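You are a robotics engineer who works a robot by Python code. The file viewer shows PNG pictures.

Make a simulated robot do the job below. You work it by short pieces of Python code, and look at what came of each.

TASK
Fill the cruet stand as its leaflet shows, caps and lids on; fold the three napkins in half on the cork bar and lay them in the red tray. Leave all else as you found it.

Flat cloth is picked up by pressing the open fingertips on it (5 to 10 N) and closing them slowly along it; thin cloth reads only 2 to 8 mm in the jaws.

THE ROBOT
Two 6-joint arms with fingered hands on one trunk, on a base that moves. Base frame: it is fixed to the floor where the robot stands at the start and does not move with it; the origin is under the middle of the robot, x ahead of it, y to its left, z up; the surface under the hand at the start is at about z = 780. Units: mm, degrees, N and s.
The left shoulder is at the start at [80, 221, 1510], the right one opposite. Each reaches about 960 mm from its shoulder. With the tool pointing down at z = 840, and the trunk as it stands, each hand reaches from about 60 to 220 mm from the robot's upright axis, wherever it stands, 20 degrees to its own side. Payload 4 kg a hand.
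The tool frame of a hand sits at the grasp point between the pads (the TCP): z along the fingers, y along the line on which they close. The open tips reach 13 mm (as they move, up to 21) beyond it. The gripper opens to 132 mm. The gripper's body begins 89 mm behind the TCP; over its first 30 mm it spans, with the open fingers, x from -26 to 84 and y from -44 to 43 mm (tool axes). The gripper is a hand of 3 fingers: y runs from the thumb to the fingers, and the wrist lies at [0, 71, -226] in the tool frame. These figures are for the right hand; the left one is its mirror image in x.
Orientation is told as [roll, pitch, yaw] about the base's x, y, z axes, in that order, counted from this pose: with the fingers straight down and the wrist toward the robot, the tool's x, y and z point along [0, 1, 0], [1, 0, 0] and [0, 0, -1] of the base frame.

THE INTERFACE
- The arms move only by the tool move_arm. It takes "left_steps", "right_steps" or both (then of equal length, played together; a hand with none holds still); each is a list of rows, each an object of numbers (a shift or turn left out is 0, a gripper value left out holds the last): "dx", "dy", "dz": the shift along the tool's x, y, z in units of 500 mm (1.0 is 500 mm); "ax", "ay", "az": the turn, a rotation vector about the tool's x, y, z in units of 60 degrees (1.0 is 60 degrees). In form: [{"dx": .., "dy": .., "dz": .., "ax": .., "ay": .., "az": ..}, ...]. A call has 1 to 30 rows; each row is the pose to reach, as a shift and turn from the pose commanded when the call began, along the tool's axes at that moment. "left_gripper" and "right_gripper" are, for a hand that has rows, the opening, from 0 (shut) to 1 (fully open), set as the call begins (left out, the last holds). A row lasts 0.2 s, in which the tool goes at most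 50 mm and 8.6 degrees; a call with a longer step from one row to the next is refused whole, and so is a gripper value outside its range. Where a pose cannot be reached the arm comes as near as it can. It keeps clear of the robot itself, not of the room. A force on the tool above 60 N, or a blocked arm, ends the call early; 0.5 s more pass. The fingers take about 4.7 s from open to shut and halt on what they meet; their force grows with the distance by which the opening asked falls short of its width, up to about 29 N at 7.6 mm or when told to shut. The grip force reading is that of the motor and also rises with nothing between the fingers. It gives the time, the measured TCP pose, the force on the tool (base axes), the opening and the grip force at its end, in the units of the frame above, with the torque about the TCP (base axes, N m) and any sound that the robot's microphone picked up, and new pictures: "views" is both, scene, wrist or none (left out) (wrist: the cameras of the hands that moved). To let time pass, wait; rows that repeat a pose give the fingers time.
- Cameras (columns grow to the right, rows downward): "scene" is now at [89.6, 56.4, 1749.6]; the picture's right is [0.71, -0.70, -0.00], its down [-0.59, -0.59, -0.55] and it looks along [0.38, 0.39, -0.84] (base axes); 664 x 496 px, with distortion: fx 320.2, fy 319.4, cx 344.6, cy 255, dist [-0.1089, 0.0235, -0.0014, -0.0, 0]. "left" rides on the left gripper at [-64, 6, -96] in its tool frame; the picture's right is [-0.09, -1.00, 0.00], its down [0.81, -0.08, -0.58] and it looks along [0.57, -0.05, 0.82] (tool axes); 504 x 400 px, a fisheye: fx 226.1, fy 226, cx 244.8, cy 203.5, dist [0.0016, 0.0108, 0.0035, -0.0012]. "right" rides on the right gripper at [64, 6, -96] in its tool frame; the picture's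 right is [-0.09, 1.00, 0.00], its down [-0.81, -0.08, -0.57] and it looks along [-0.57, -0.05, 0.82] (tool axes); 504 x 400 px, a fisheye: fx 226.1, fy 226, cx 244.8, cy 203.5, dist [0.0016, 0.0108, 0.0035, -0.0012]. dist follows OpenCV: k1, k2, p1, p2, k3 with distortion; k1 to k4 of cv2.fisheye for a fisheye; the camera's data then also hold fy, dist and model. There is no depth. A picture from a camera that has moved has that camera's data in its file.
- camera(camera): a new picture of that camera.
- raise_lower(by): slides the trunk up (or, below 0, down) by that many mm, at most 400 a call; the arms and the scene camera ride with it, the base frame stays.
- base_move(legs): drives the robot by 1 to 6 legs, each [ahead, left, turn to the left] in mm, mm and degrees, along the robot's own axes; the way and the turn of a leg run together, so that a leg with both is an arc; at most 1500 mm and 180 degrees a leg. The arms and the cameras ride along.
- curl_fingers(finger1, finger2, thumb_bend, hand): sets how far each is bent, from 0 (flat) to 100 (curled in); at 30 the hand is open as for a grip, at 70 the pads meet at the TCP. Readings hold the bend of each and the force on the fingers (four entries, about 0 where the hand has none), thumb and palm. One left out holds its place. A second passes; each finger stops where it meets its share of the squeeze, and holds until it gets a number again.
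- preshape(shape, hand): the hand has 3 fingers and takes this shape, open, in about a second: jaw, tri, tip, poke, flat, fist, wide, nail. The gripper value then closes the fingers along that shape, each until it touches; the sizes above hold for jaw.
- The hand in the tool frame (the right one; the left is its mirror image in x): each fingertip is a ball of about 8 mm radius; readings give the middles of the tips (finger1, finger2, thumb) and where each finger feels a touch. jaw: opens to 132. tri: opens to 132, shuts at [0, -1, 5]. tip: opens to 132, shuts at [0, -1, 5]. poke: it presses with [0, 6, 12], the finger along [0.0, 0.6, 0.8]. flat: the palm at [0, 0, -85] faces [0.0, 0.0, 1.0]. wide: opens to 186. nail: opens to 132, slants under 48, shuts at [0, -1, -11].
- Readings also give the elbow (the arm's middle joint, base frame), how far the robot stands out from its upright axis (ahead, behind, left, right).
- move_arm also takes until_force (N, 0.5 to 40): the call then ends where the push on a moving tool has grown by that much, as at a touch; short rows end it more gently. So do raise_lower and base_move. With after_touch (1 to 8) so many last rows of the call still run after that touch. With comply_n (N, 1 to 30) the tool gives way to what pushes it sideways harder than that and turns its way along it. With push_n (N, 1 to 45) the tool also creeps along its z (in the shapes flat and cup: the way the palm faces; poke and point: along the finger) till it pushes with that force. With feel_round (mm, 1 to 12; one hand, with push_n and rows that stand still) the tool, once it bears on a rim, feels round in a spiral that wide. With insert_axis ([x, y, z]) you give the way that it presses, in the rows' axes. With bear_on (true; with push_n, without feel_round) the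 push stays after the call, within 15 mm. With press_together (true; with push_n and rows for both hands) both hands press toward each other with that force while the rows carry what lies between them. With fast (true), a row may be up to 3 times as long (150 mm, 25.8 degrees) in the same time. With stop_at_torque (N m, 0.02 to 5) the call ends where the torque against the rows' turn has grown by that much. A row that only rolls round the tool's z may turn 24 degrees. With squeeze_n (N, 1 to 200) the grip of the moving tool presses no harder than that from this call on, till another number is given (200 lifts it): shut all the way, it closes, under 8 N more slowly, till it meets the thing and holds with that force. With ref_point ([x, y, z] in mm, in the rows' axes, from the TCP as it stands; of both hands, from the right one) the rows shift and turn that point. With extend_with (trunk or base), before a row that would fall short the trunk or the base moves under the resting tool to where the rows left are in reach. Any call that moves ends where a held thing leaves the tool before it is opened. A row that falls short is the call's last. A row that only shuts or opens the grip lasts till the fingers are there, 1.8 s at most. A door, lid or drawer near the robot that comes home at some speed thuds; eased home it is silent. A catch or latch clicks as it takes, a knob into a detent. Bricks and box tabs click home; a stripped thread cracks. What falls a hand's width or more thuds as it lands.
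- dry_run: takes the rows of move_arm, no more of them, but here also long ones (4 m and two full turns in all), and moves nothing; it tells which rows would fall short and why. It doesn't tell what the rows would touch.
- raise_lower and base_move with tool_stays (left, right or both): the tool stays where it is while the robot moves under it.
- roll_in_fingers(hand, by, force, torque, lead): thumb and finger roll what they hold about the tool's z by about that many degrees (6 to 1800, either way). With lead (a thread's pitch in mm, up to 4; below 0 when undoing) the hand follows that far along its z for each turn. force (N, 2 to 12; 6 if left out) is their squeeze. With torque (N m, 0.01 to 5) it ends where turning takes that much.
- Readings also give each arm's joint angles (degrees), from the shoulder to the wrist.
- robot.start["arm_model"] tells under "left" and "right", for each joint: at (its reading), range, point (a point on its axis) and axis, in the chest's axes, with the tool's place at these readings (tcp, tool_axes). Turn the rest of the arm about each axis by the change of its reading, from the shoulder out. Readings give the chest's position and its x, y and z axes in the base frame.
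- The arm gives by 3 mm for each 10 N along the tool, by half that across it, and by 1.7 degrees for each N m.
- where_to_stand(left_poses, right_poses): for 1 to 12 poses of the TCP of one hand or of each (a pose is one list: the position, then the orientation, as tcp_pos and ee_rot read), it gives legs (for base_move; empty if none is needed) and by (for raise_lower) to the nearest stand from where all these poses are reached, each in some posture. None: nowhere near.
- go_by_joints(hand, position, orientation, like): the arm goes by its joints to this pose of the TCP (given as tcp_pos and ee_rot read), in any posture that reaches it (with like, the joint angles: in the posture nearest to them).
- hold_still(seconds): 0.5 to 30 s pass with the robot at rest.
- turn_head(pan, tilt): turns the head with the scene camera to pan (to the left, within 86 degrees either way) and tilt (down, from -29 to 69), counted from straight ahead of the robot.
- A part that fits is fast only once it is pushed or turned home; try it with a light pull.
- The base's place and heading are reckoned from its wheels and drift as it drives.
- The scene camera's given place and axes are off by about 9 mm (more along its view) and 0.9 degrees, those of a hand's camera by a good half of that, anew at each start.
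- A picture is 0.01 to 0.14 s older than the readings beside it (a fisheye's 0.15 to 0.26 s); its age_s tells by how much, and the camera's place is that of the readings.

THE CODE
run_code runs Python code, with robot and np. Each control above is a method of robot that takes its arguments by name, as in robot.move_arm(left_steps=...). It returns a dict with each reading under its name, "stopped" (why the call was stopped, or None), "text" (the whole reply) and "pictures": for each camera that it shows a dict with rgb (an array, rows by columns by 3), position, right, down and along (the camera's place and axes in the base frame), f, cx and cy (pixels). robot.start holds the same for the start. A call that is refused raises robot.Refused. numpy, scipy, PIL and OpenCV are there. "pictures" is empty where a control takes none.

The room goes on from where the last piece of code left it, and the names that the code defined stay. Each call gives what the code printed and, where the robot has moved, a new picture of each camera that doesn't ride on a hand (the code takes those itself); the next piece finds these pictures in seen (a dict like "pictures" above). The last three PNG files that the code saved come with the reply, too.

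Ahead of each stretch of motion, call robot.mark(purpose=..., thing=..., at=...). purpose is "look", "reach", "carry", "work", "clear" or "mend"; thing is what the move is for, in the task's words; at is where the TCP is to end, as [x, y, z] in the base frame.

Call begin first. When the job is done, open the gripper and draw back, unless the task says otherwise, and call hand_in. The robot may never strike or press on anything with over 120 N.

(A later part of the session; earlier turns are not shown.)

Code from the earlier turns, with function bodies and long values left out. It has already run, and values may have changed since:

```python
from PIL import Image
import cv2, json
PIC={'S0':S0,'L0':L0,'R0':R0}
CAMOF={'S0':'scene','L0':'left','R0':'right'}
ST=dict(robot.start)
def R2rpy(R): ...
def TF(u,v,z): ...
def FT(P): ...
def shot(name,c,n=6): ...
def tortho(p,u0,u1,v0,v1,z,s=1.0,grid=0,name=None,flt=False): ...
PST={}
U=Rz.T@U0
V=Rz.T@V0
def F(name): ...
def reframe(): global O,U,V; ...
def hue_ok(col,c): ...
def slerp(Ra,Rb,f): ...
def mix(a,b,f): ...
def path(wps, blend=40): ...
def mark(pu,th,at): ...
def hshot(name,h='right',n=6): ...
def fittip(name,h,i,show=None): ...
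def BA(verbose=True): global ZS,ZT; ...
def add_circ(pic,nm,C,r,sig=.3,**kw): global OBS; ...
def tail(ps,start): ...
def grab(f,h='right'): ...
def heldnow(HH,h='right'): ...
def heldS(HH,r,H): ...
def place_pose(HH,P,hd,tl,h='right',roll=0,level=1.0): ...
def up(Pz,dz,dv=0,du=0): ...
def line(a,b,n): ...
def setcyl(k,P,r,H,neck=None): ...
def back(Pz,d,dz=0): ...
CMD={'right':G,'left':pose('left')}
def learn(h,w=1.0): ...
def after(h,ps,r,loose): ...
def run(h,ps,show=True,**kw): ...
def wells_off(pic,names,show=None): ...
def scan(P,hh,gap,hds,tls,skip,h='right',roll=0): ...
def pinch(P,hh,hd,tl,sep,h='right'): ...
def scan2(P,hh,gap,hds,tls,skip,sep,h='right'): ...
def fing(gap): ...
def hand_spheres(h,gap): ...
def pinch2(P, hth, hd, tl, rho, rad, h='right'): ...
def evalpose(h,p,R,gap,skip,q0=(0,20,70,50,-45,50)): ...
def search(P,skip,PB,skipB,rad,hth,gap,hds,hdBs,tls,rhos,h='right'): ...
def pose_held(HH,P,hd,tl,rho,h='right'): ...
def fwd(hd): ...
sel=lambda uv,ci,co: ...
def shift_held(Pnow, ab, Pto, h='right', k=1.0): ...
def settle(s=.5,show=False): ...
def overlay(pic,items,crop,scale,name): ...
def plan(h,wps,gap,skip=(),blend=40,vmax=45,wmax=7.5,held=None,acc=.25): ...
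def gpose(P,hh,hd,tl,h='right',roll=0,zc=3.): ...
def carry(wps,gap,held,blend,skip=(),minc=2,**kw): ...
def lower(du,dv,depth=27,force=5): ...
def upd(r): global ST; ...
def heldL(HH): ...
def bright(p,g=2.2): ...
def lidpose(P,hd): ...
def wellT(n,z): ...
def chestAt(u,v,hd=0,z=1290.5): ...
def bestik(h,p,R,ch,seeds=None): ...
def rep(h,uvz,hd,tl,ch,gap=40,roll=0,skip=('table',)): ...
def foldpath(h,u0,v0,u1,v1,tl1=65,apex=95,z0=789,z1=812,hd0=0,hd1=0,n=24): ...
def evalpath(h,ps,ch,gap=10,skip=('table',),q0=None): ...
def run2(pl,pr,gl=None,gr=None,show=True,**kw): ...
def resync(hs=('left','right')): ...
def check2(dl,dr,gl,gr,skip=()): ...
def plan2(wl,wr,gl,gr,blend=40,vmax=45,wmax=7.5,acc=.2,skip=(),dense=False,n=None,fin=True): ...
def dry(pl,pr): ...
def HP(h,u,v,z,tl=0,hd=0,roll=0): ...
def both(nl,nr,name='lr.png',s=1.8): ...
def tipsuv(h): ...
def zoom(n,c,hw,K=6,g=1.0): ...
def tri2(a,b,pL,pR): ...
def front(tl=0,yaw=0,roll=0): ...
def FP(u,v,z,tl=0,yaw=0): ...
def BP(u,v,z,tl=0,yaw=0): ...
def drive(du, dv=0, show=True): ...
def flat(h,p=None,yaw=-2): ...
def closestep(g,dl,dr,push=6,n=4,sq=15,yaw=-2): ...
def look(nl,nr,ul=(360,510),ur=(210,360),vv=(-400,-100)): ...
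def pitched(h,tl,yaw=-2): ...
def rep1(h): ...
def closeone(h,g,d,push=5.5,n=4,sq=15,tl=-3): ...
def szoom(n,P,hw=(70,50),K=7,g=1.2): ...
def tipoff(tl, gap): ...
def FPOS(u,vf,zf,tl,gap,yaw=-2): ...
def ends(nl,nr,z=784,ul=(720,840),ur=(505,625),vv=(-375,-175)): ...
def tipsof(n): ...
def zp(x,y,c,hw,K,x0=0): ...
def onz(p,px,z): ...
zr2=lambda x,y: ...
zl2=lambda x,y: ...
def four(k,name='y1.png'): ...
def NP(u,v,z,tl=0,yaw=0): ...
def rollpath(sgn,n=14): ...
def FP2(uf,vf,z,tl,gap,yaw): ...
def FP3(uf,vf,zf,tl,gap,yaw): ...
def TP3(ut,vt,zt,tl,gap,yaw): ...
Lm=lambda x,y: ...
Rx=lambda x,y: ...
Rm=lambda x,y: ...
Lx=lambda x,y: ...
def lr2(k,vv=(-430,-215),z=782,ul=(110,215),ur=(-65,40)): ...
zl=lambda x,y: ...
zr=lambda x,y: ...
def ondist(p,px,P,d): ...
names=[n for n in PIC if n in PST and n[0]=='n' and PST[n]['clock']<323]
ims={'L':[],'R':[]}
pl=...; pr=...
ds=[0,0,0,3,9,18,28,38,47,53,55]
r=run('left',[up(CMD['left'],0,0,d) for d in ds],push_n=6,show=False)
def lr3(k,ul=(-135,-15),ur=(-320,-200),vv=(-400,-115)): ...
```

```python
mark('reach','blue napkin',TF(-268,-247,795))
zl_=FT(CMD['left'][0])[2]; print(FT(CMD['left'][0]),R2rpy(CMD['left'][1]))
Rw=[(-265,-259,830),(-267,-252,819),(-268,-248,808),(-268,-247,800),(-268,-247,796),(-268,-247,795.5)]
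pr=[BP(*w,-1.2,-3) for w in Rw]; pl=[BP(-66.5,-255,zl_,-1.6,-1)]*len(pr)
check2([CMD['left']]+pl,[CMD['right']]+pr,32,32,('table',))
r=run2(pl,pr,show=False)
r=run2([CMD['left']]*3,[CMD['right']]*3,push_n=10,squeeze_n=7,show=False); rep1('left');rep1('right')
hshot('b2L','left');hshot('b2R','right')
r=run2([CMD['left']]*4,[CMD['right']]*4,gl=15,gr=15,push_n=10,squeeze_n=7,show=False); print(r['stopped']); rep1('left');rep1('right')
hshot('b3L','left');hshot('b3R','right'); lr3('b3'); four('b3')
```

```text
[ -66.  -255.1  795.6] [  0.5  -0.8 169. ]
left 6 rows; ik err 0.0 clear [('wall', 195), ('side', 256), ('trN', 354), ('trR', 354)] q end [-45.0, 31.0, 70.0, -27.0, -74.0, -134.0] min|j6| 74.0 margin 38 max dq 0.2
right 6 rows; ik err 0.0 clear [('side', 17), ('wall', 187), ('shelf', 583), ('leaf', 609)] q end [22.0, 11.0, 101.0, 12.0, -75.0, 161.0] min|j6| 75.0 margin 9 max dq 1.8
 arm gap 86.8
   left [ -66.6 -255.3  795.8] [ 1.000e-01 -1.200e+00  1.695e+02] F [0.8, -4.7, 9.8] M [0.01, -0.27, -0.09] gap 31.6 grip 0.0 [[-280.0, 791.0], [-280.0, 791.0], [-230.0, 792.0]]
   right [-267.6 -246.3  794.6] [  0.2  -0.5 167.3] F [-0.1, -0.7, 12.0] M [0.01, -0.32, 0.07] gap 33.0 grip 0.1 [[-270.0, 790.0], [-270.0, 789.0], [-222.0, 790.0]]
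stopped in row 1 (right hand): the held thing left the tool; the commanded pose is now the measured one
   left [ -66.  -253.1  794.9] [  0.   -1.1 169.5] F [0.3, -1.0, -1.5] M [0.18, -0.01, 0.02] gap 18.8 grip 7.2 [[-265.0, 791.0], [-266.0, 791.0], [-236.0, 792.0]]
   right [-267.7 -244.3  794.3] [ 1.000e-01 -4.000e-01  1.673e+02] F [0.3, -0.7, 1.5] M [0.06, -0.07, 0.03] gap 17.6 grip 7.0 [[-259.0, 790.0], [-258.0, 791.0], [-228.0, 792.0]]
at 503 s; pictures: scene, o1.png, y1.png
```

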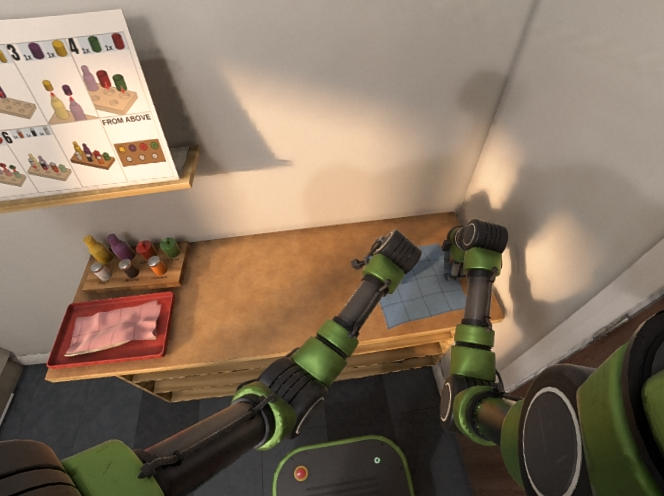

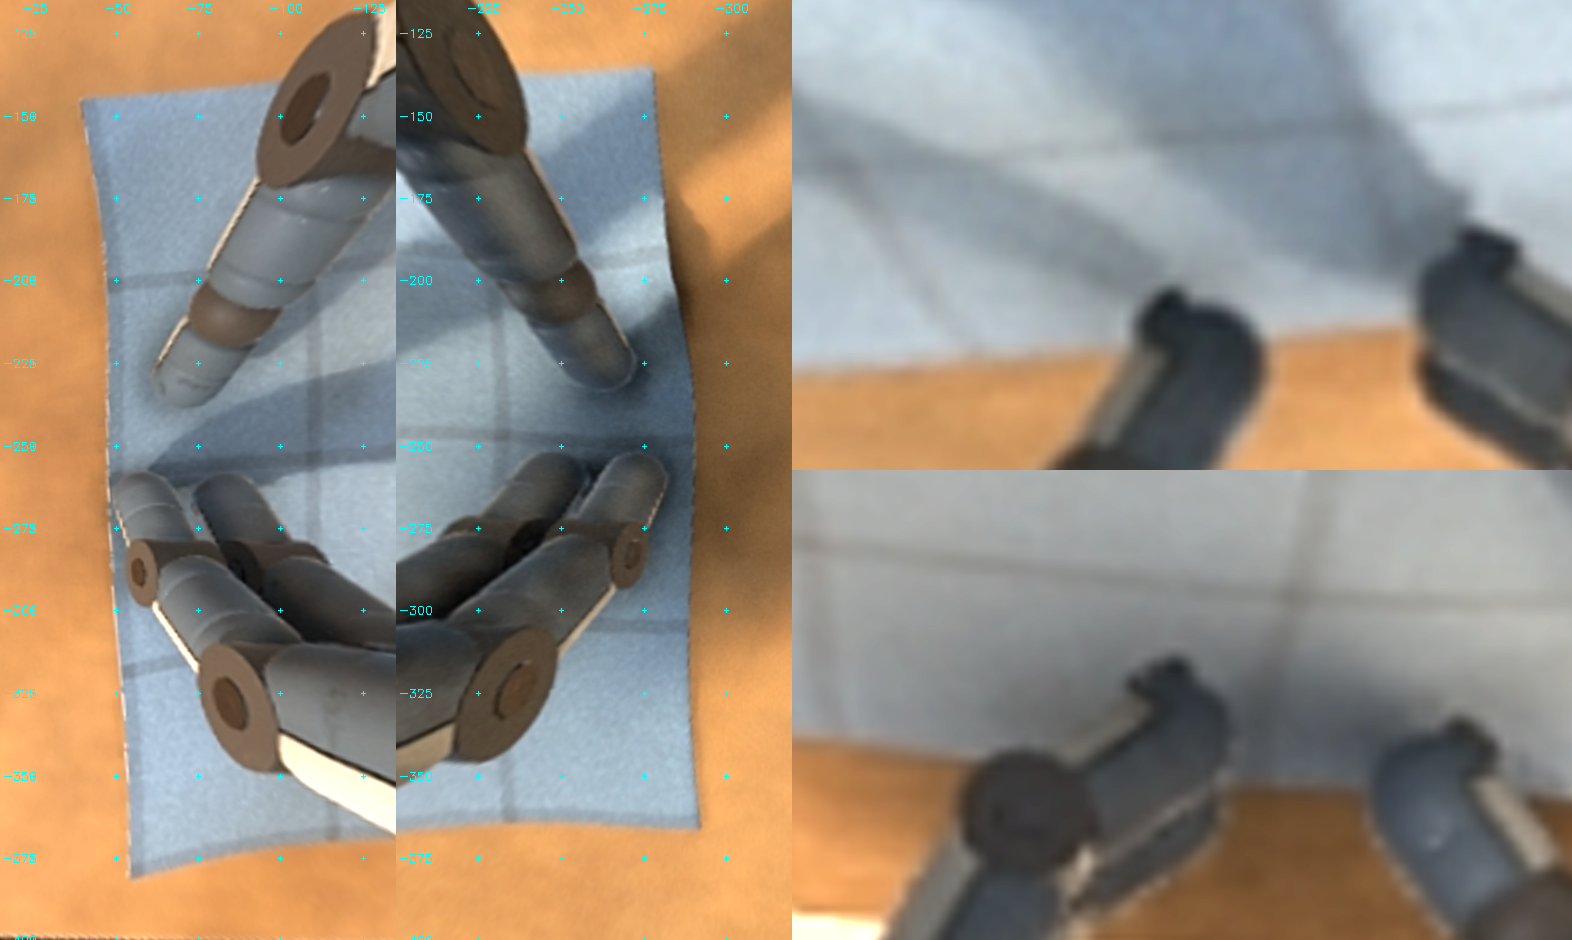

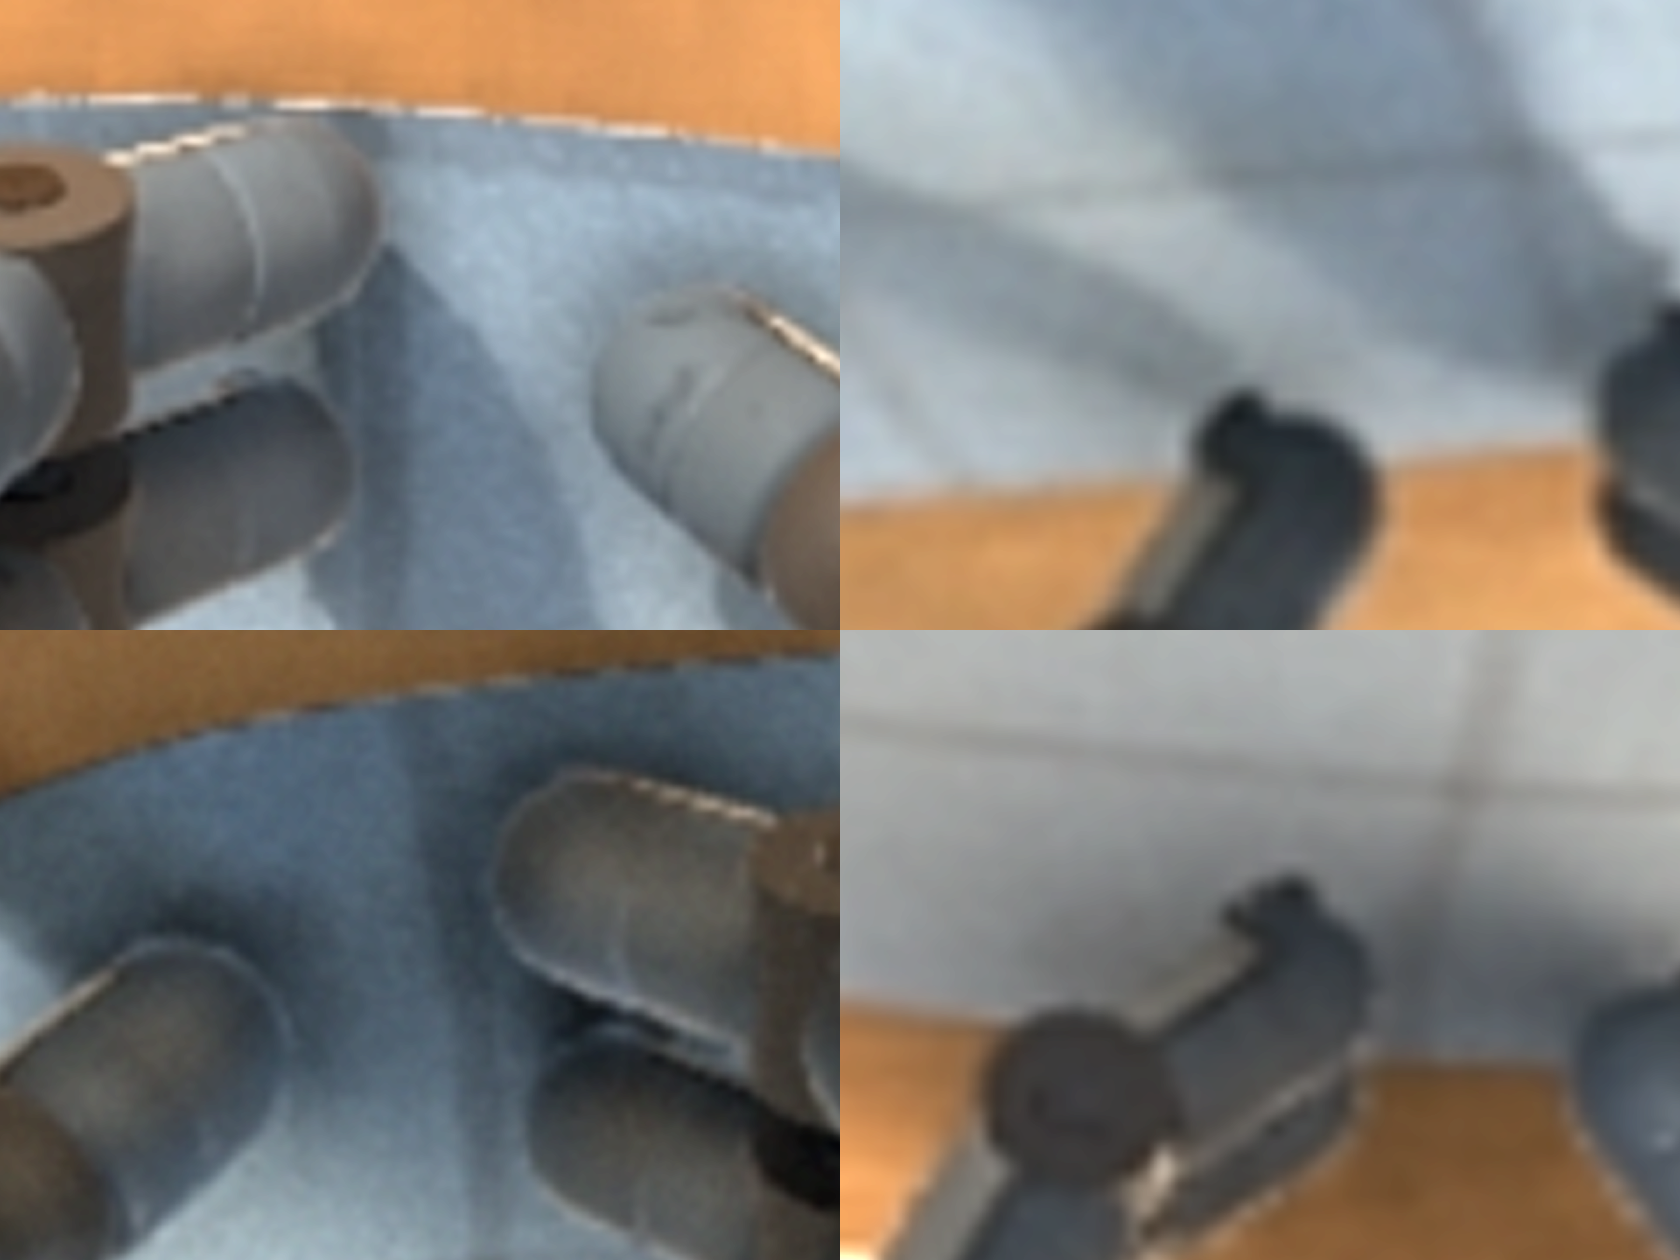

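```python
mark('mend','blue napkin',TF(-66,-257,795))
resync()
pl=[BP(-67,v,z,-.1,0) for v,z in((-254,798),(-256,798.5),(-257,797.5),(-257,796))]; pr=[BP(-268,v,z,.3,-3) for v,z in((-245,797.5),(-247,798),(-248,797),(-248,795.5))]
r=run2(pl,pr,gl=33,gr=33,squeeze_n=15,show=False); print(r['stopped']); rep1('left');rep1('right')
B0={h:(np.array(ST[h+'_wrist_force']),np.array(ST[h+'_moment'])) for h in('left','right')}
r=run2([CMD['left']]*3,[CMD['right']]*3,push_n=10,squeeze_n=7,show=False); rep1('left');rep1('right')
def split(h):
    F_=np.array(ST[h+'_wrist_force'])-B0[h][0]; M=np.array(ST[h+'_moment'])-B0[h][1]
    # offset of the load along v from the TCP, contact about 14 mm under it
    off=(-(M@U)*1000-14*(F_@V))/F_[2]; print(h,'Fz',F_[2].round(1),'load centre v',round(off,1),'half span',ST[h+'_finger_gap']/2+13)
split('left');split('right')
```

```text
None
   left [ -67.1 -256.2  796.3] [ 1.000e-01 -2.000e-01  1.702e+02] F [0.7, -0.7, -0.9] M [0.14, 0.07, 0.01] gap 32.9 grip 0.0 [[-281.0, 791.0], [-281.0, 792.0], [-230.0, 792.0]]
   right [-268.2 -248.1  795.2] [  0.    0.3 167.3] F [0.4, -0.1, 0.3] M [0.05, 0.02, 0.01] gap 32.9 grip 0.1 [[-273.0, 789.0], [-271.0, 790.0], [-224.0, 791.0]]
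   left [ -67.2 -256.4  794.9] [  0.2   0.2 170.2] F [0.5, 2.6, 12.4] M [0.19, 0.02, 0.04] gap 34.2 grip 0.2 [[-281.0, 790.0], [-281.0, 790.0], [-231.0, 790.0]]
   right [-268.  -248.3  794.6] [  0.3   0.5 167.3] F [-1.5, -1.1, 12.5] M [0.08, 0.21, 0.01] gap 34.2 grip 0.1 [[-274.0, 789.0], [-271.0, 789.0], [-224.0, 791.0]]
left Fz 13.3 load centre v 3.9 half span 30.1
right Fz 12.2 load centre v -13.8 half span 30.1
at 505 s; pictures: scene
```

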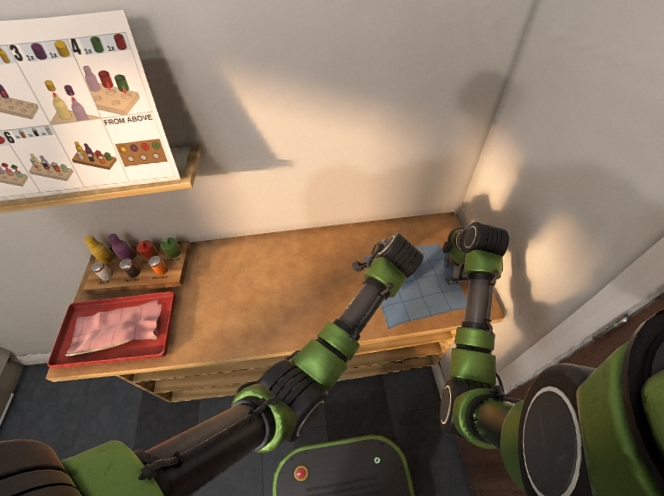

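```python
mark('reach','blue napkin',TF(-67,-256,794))
print(R2rpy(CMD['left'][1]),R2rpy(CMD['right'][1]))
r=run2([pitched('left',0,0)]*5,[pitched('right',0,-3)]*5,gl=13,gr=13,push_n=9,squeeze_n=7,show=False); print(r['stopped']); rep1('left');rep1('right'); split('left');split('right')
hshot('b4L','left');hshot('b4R','right'); lr3('b4'); four('b4')
```

```text
[ 0.00000000e+00 -1.00000000e-01  1.70312614e+02] [  0.           0.3        167.31261404]
stopped in row 4 (right hand): the held thing left the tool; the commanded pose is now the measured one
   left [ -68.1 -257.5  793.5] [-1.000e-01 -6.000e-01  1.701e+02] F [-0.3, -0.8, 2.1] M [0.23, 0.28, 0.02] gap 23.4 grip 7.9 [[-274.0, 790.0], [-275.0, 790.0], [-243.0, 792.0]]
   right [-268.5 -248.6  794.3] [  0.2  -0.5 167.2] F [-2.0, 1.1, 5.1] M [0.12, 0.13, -0.02] gap 20.9 grip 6.9 [[-270.0, 790.0], [-263.0, 790.0], [-233.0, 791.0]]
left Fz 3.0 load centre v -69.6 half span 24.7
right Fz 4.8 load centre v -17.6 half span 23.45
at 507 s; pictures: scene, o1.png, y1.png
```

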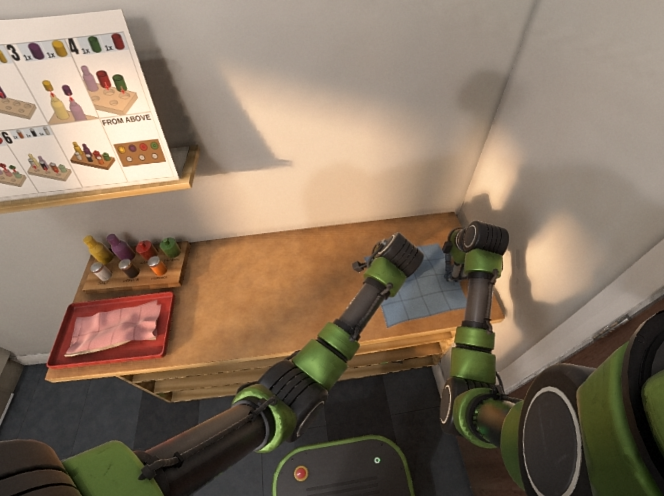

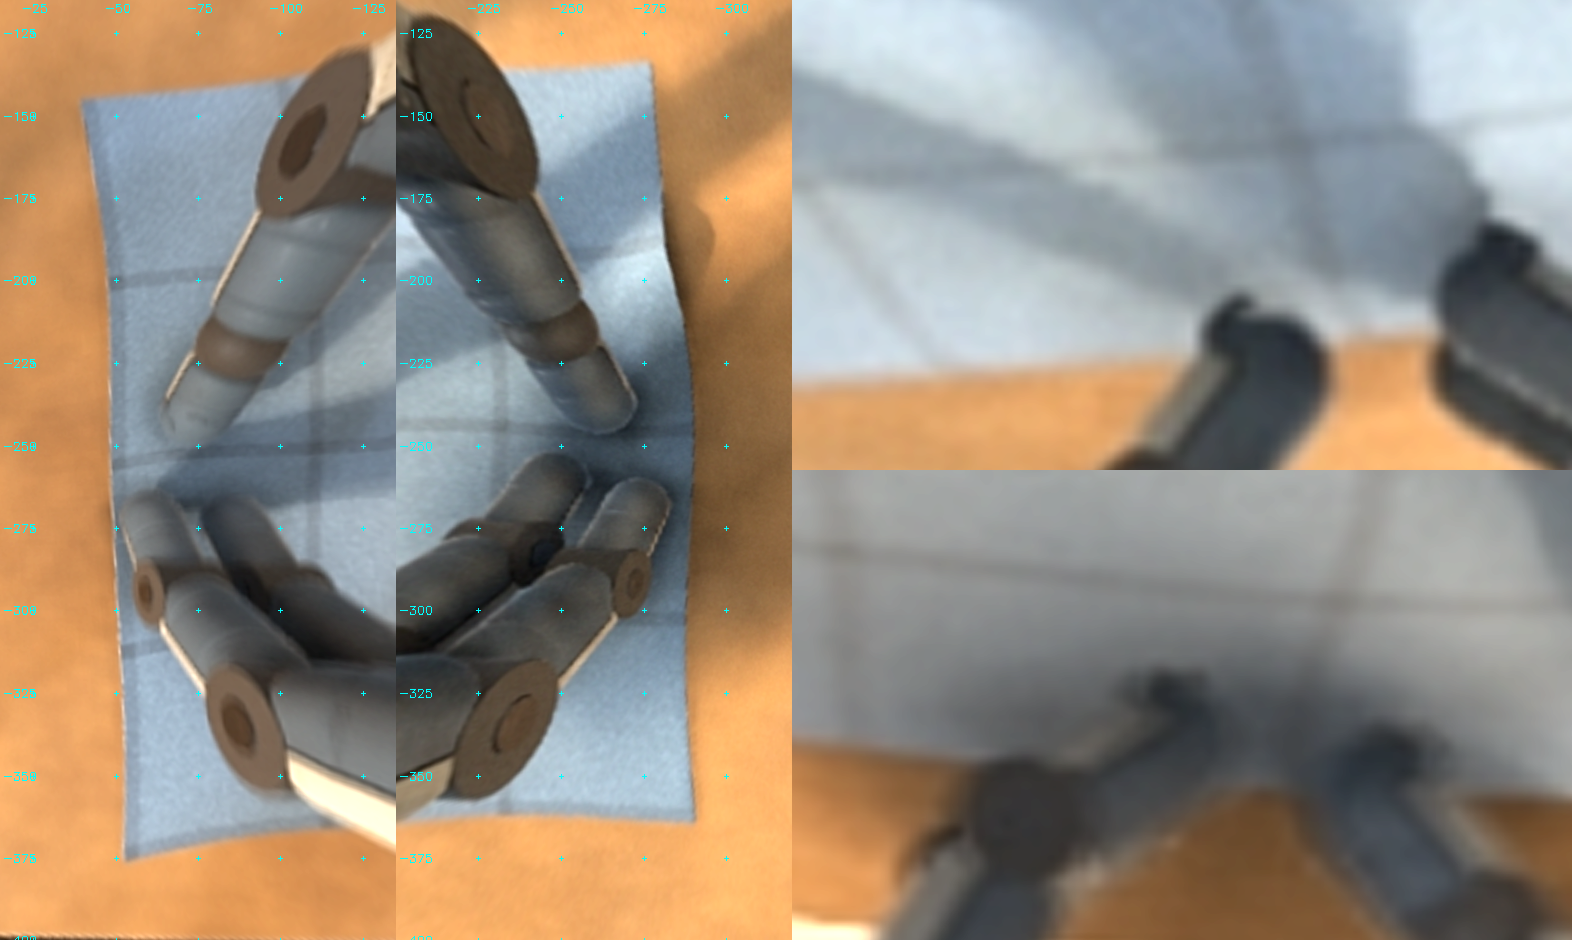

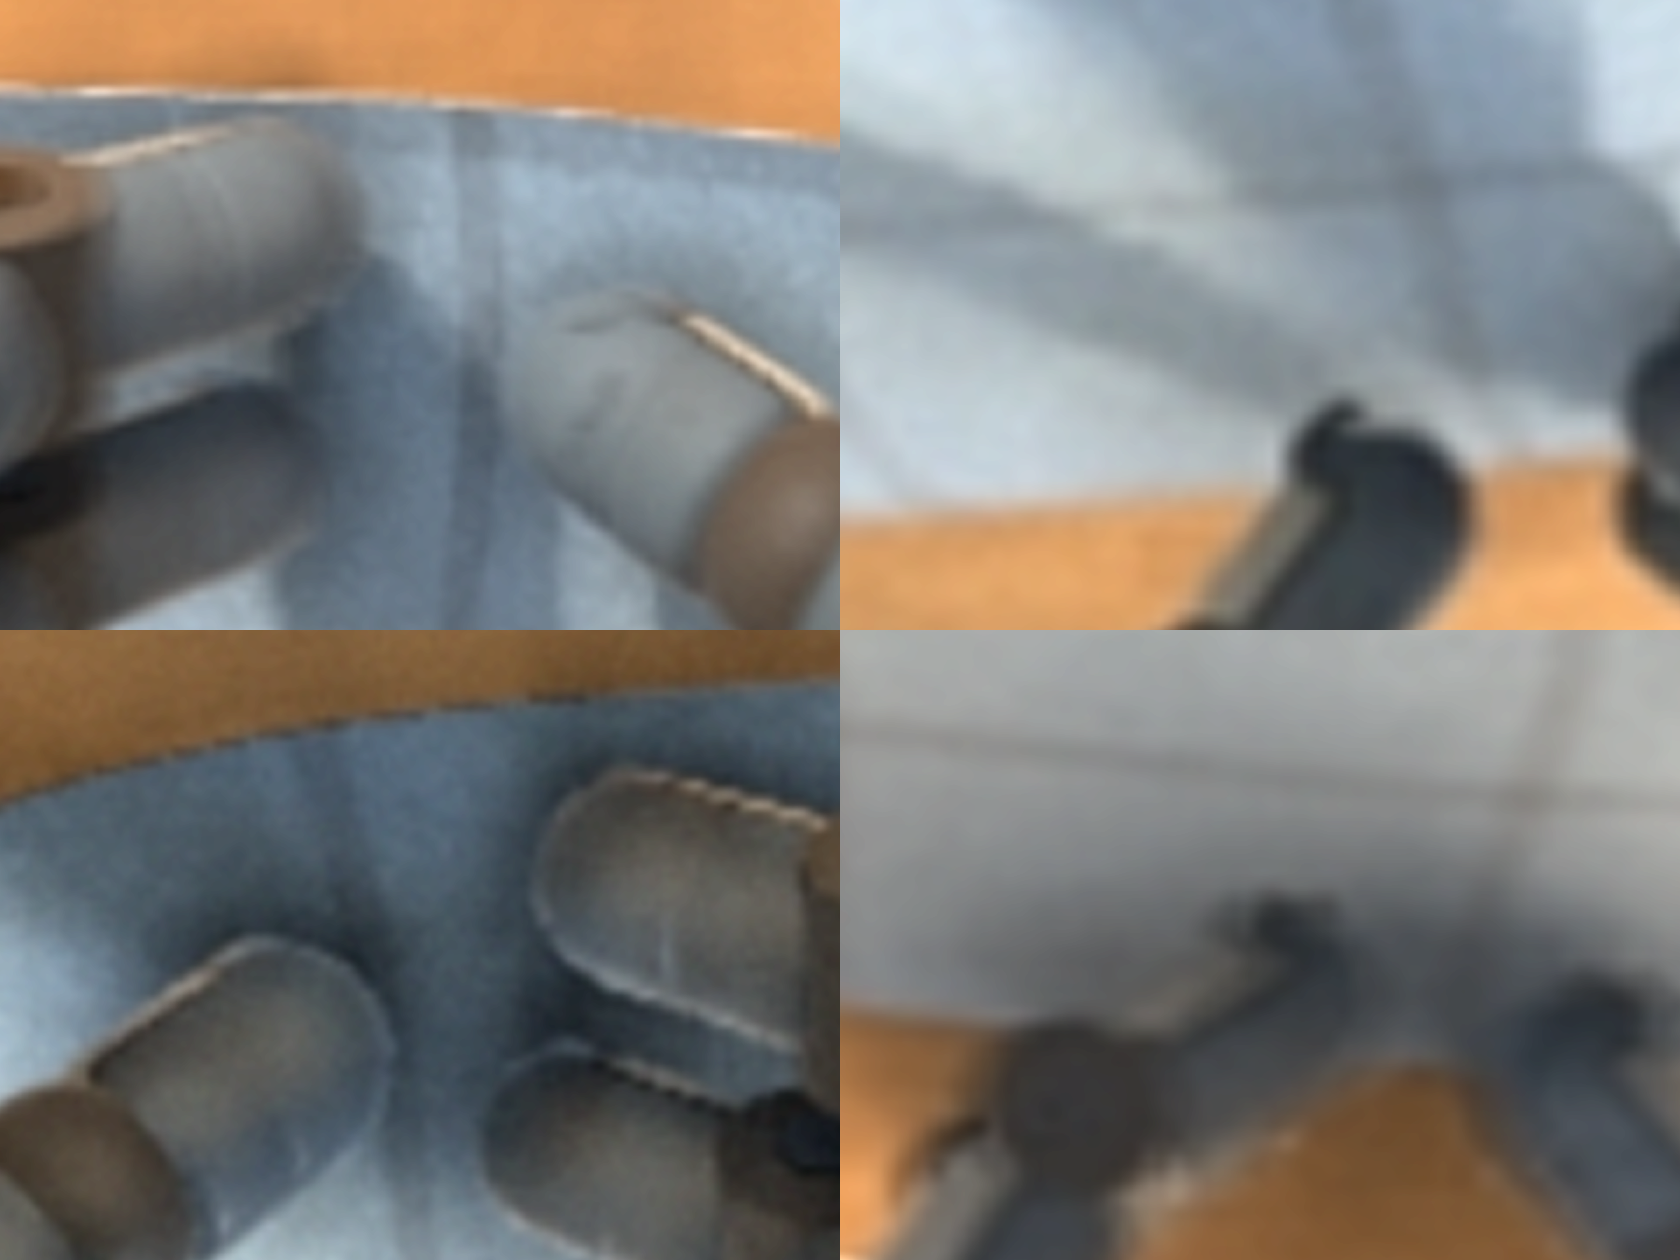

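```python
mark('mend','blue napkin',TF(-67,-254,795))
resync()
pl=[BP(-67.5,v,z,0,0) for v,z in((-257,797.5),(-255.5,799),(-254.5,798),(-254.5,796))]; pr=[BP(-268,v,z,.1,-3) for v,z in((-248,797.5),(-247,798.5),(-246.5,797.5),(-246.5,795.5))]
r=run2(pl,pr,gl=33,gr=33,squeeze_n=15,show=False); print(r['stopped']); rep1('left');rep1('right')
B0={h:(np.array(ST[h+'_wrist_force']),np.array(ST[h+'_moment'])) for h in('left','right')}
r=run2([CMD['left']]*3,[CMD['right']]*3,push_n=10,squeeze_n=13,show=False); print(r['stopped']); rep1('left');rep1('right'); split('left');split('right'); print(ST['left_bend'],ST['right_bend'])
hshot('b5L','left');hshot('b5R','right'); lr3('b5')
```

```text
None
   left [ -66.9 -254.7  796.2] [  0.    0.  170.1] F [0.5, -0.9, -0.1] M [0.16, 0.04, 0.03] gap 32.5 grip 0.1 [[-278.0, 792.0], [-278.0, 792.0], [-229.0, 792.0]]
   right [-267.6 -246.9  795.2] [3.000e-01 1.000e-01 1.672e+02] F [-0.5, -1.3, 2.1] M [0.08, -0.08, 0.02] gap 33.5 grip 0.1 [[-273.0, 790.0], [-270.0, 790.0], [-221.0, 791.0]]
None
   left [ -66.9 -254.4  794.9] [1.000e-01 2.000e-01 1.701e+02] F [-0.8, 2.1, 13.2] M [0.14, 0.08, 0.02] gap 34.2 grip 0.0 [[-278.0, 790.0], [-278.0, 790.0], [-229.0, 791.0]]
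   right [-267.7 -247.1  794.9] [  0.    0.4 167.2] F [-1.9, -2.4, 10.3] M [0.12, -0.01, 0.04] gap 33.7 grip 0.0 [[-273.0, 789.0], [-270.0, 790.0], [-221.0, 791.0]]
left Fz 13.3 load centre v -0.8 half span 30.1
right Fz 8.2 load centre v -7.2 half span 29.85
[60.0, 60.0, 60.0] [60.0, 60.0, 60.0]
at 510 s; pictures: scene, o1.png
```

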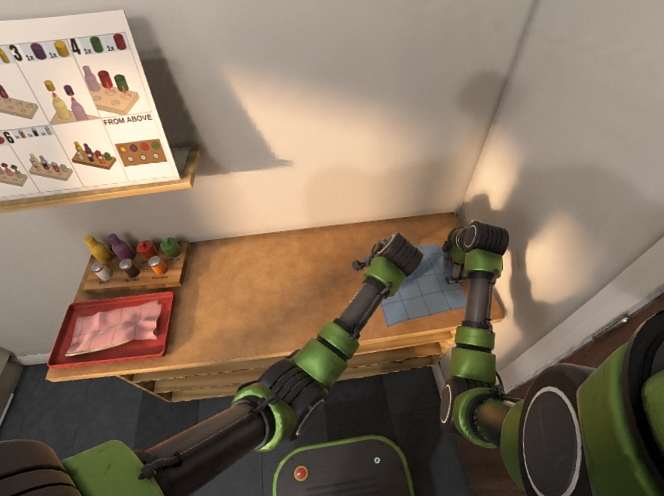

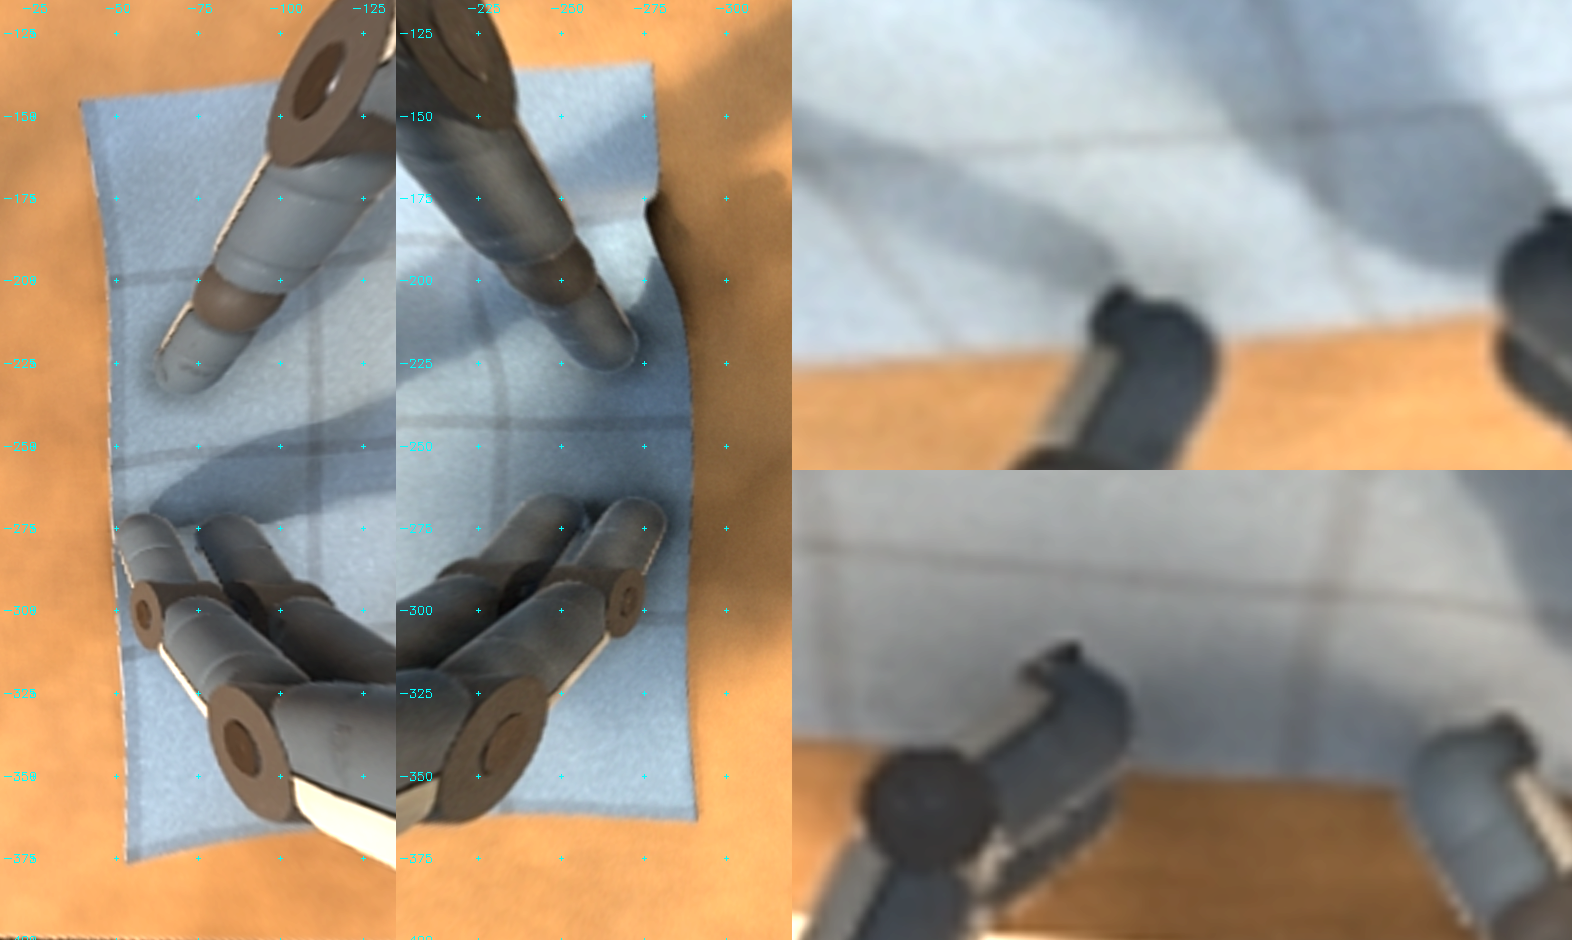

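```python
mark('reach','blue napkin',TF(-67,-254,795))
r=upd(robot.curl_fingers(finger1=71,finger2=71,hand='left')); print(r['stopped'],ST['left_bend'],ST['left_fingertips']); rep1('left'); split('left')
hshot('b6L','left');hshot('b6R','right'); lr3('b6')
```

```text
None [62.0, 62.0, 60.0] [[-12.5, 21.2, 6.8], [11.4, 20.9, 6.6], [-0.4, -26.0, 4.8]]
   left [ -66.9 -257.4  796.6] [ 1.000e-01 -4.000e-01  1.703e+02] F [-8.9, 5.3, 17.9] M [0.3, 0.57, -0.06] gap 33.5 grip 0.1 [[-279.0, 790.0], [-278.0, 790.0], [-232.0, 792.0]]
left Fz 18.0 load centre v -22.3 half span 29.75
at 511 s; pictures: scene, o1.png
```

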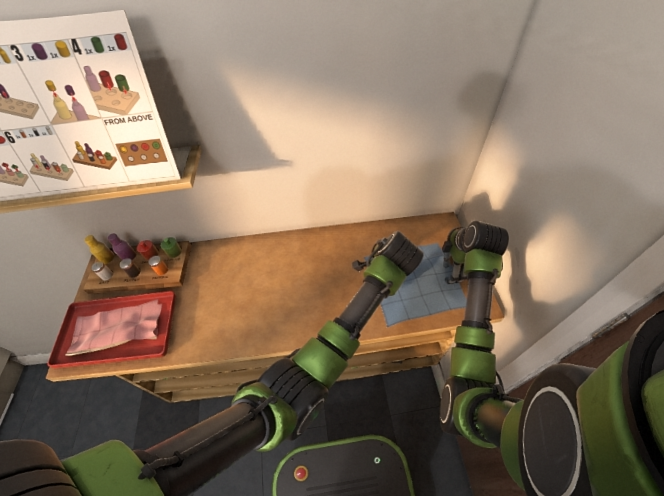

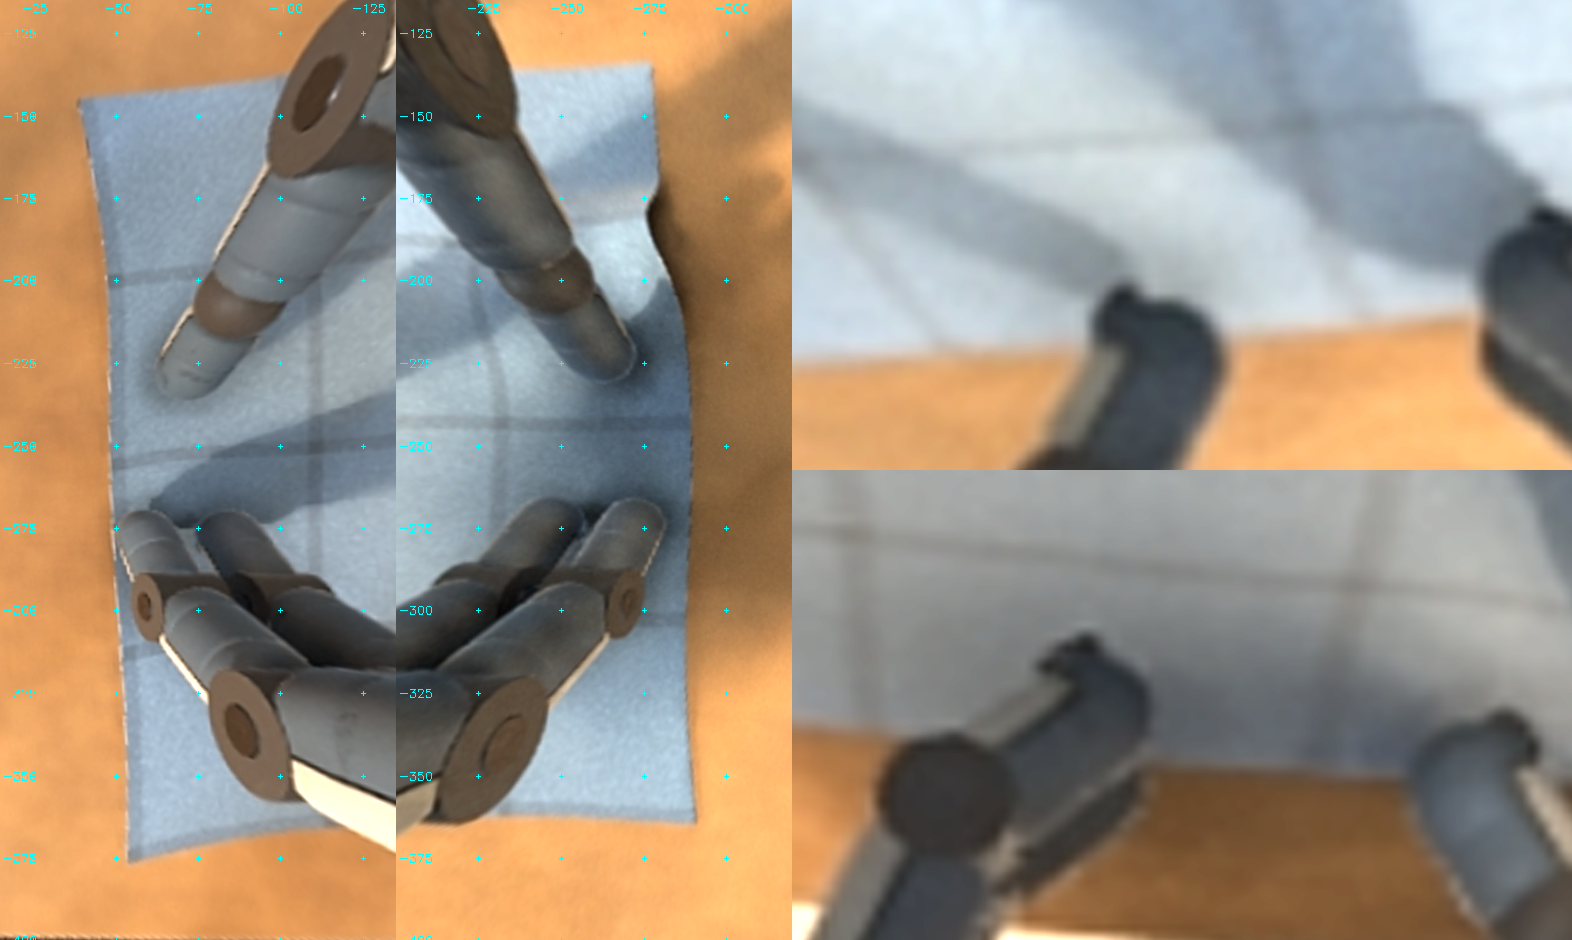

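```python
import inspect
k='bz0'
hshot(k+'L','left'); hshot(k+'R','right'); shot(k+'S','scene',6)
both(k+'L',k+'R'); lr3(k)
Image.fromarray(cv2.resize(PIC[k+'S']['rgb'],None,fx=2,fy=2,interpolation=cv2.INTER_CUBIC)).save('s.png')
rep1('left'); rep1('right'); print(B0)
for g in (14,33,50,60,70,78): print(g,tipoff(0,g))
```

```text
left [ -66.9 -257.4  796.6] [ 1.000e-01 -4.000e-01  1.703e+02] F [-8.9, 5.3, 17.9] M [0.3, 0.57, -0.06] gap 33.5 grip 0.1 [[-279.0, 790.0], [-278.0, 790.0], [-232.0, 792.0]]
   right [-267.6 -248.4  795. ] [1.000e-01 3.000e-01 1.672e+02] F [-2.7, -2.0, 9.0] M [-0.04, 0.09, 0.04] gap 31.9 grip 0.0 [[-272.0, 790.0], [-271.0, 790.0], [-225.0, 791.0]]
{'left': (array([ 0.5, -0.9, -0.1]), array([0.16, 0.04, 0.03])), 'right': (array([-0.5, -1.3,  2.1]), array([ 0.08, -0.08,  0.02]))}
14 (array([-15.,  -5.]), array([15., -4.]))
33 (array([-24.5,  -5. ]), array([24.5, -4. ]))
50 (array([-33.,  -5.]), array([33., -4.]))
60 (array([-38.,  -5.]), array([38., -4.]))
70 (array([-43.,  -5.]), array([43., -4.]))
78 (array([-47.,  -5.]), array([47., -4.]))
at 511 s; pictures: lr.png, o1.png, s.png
```

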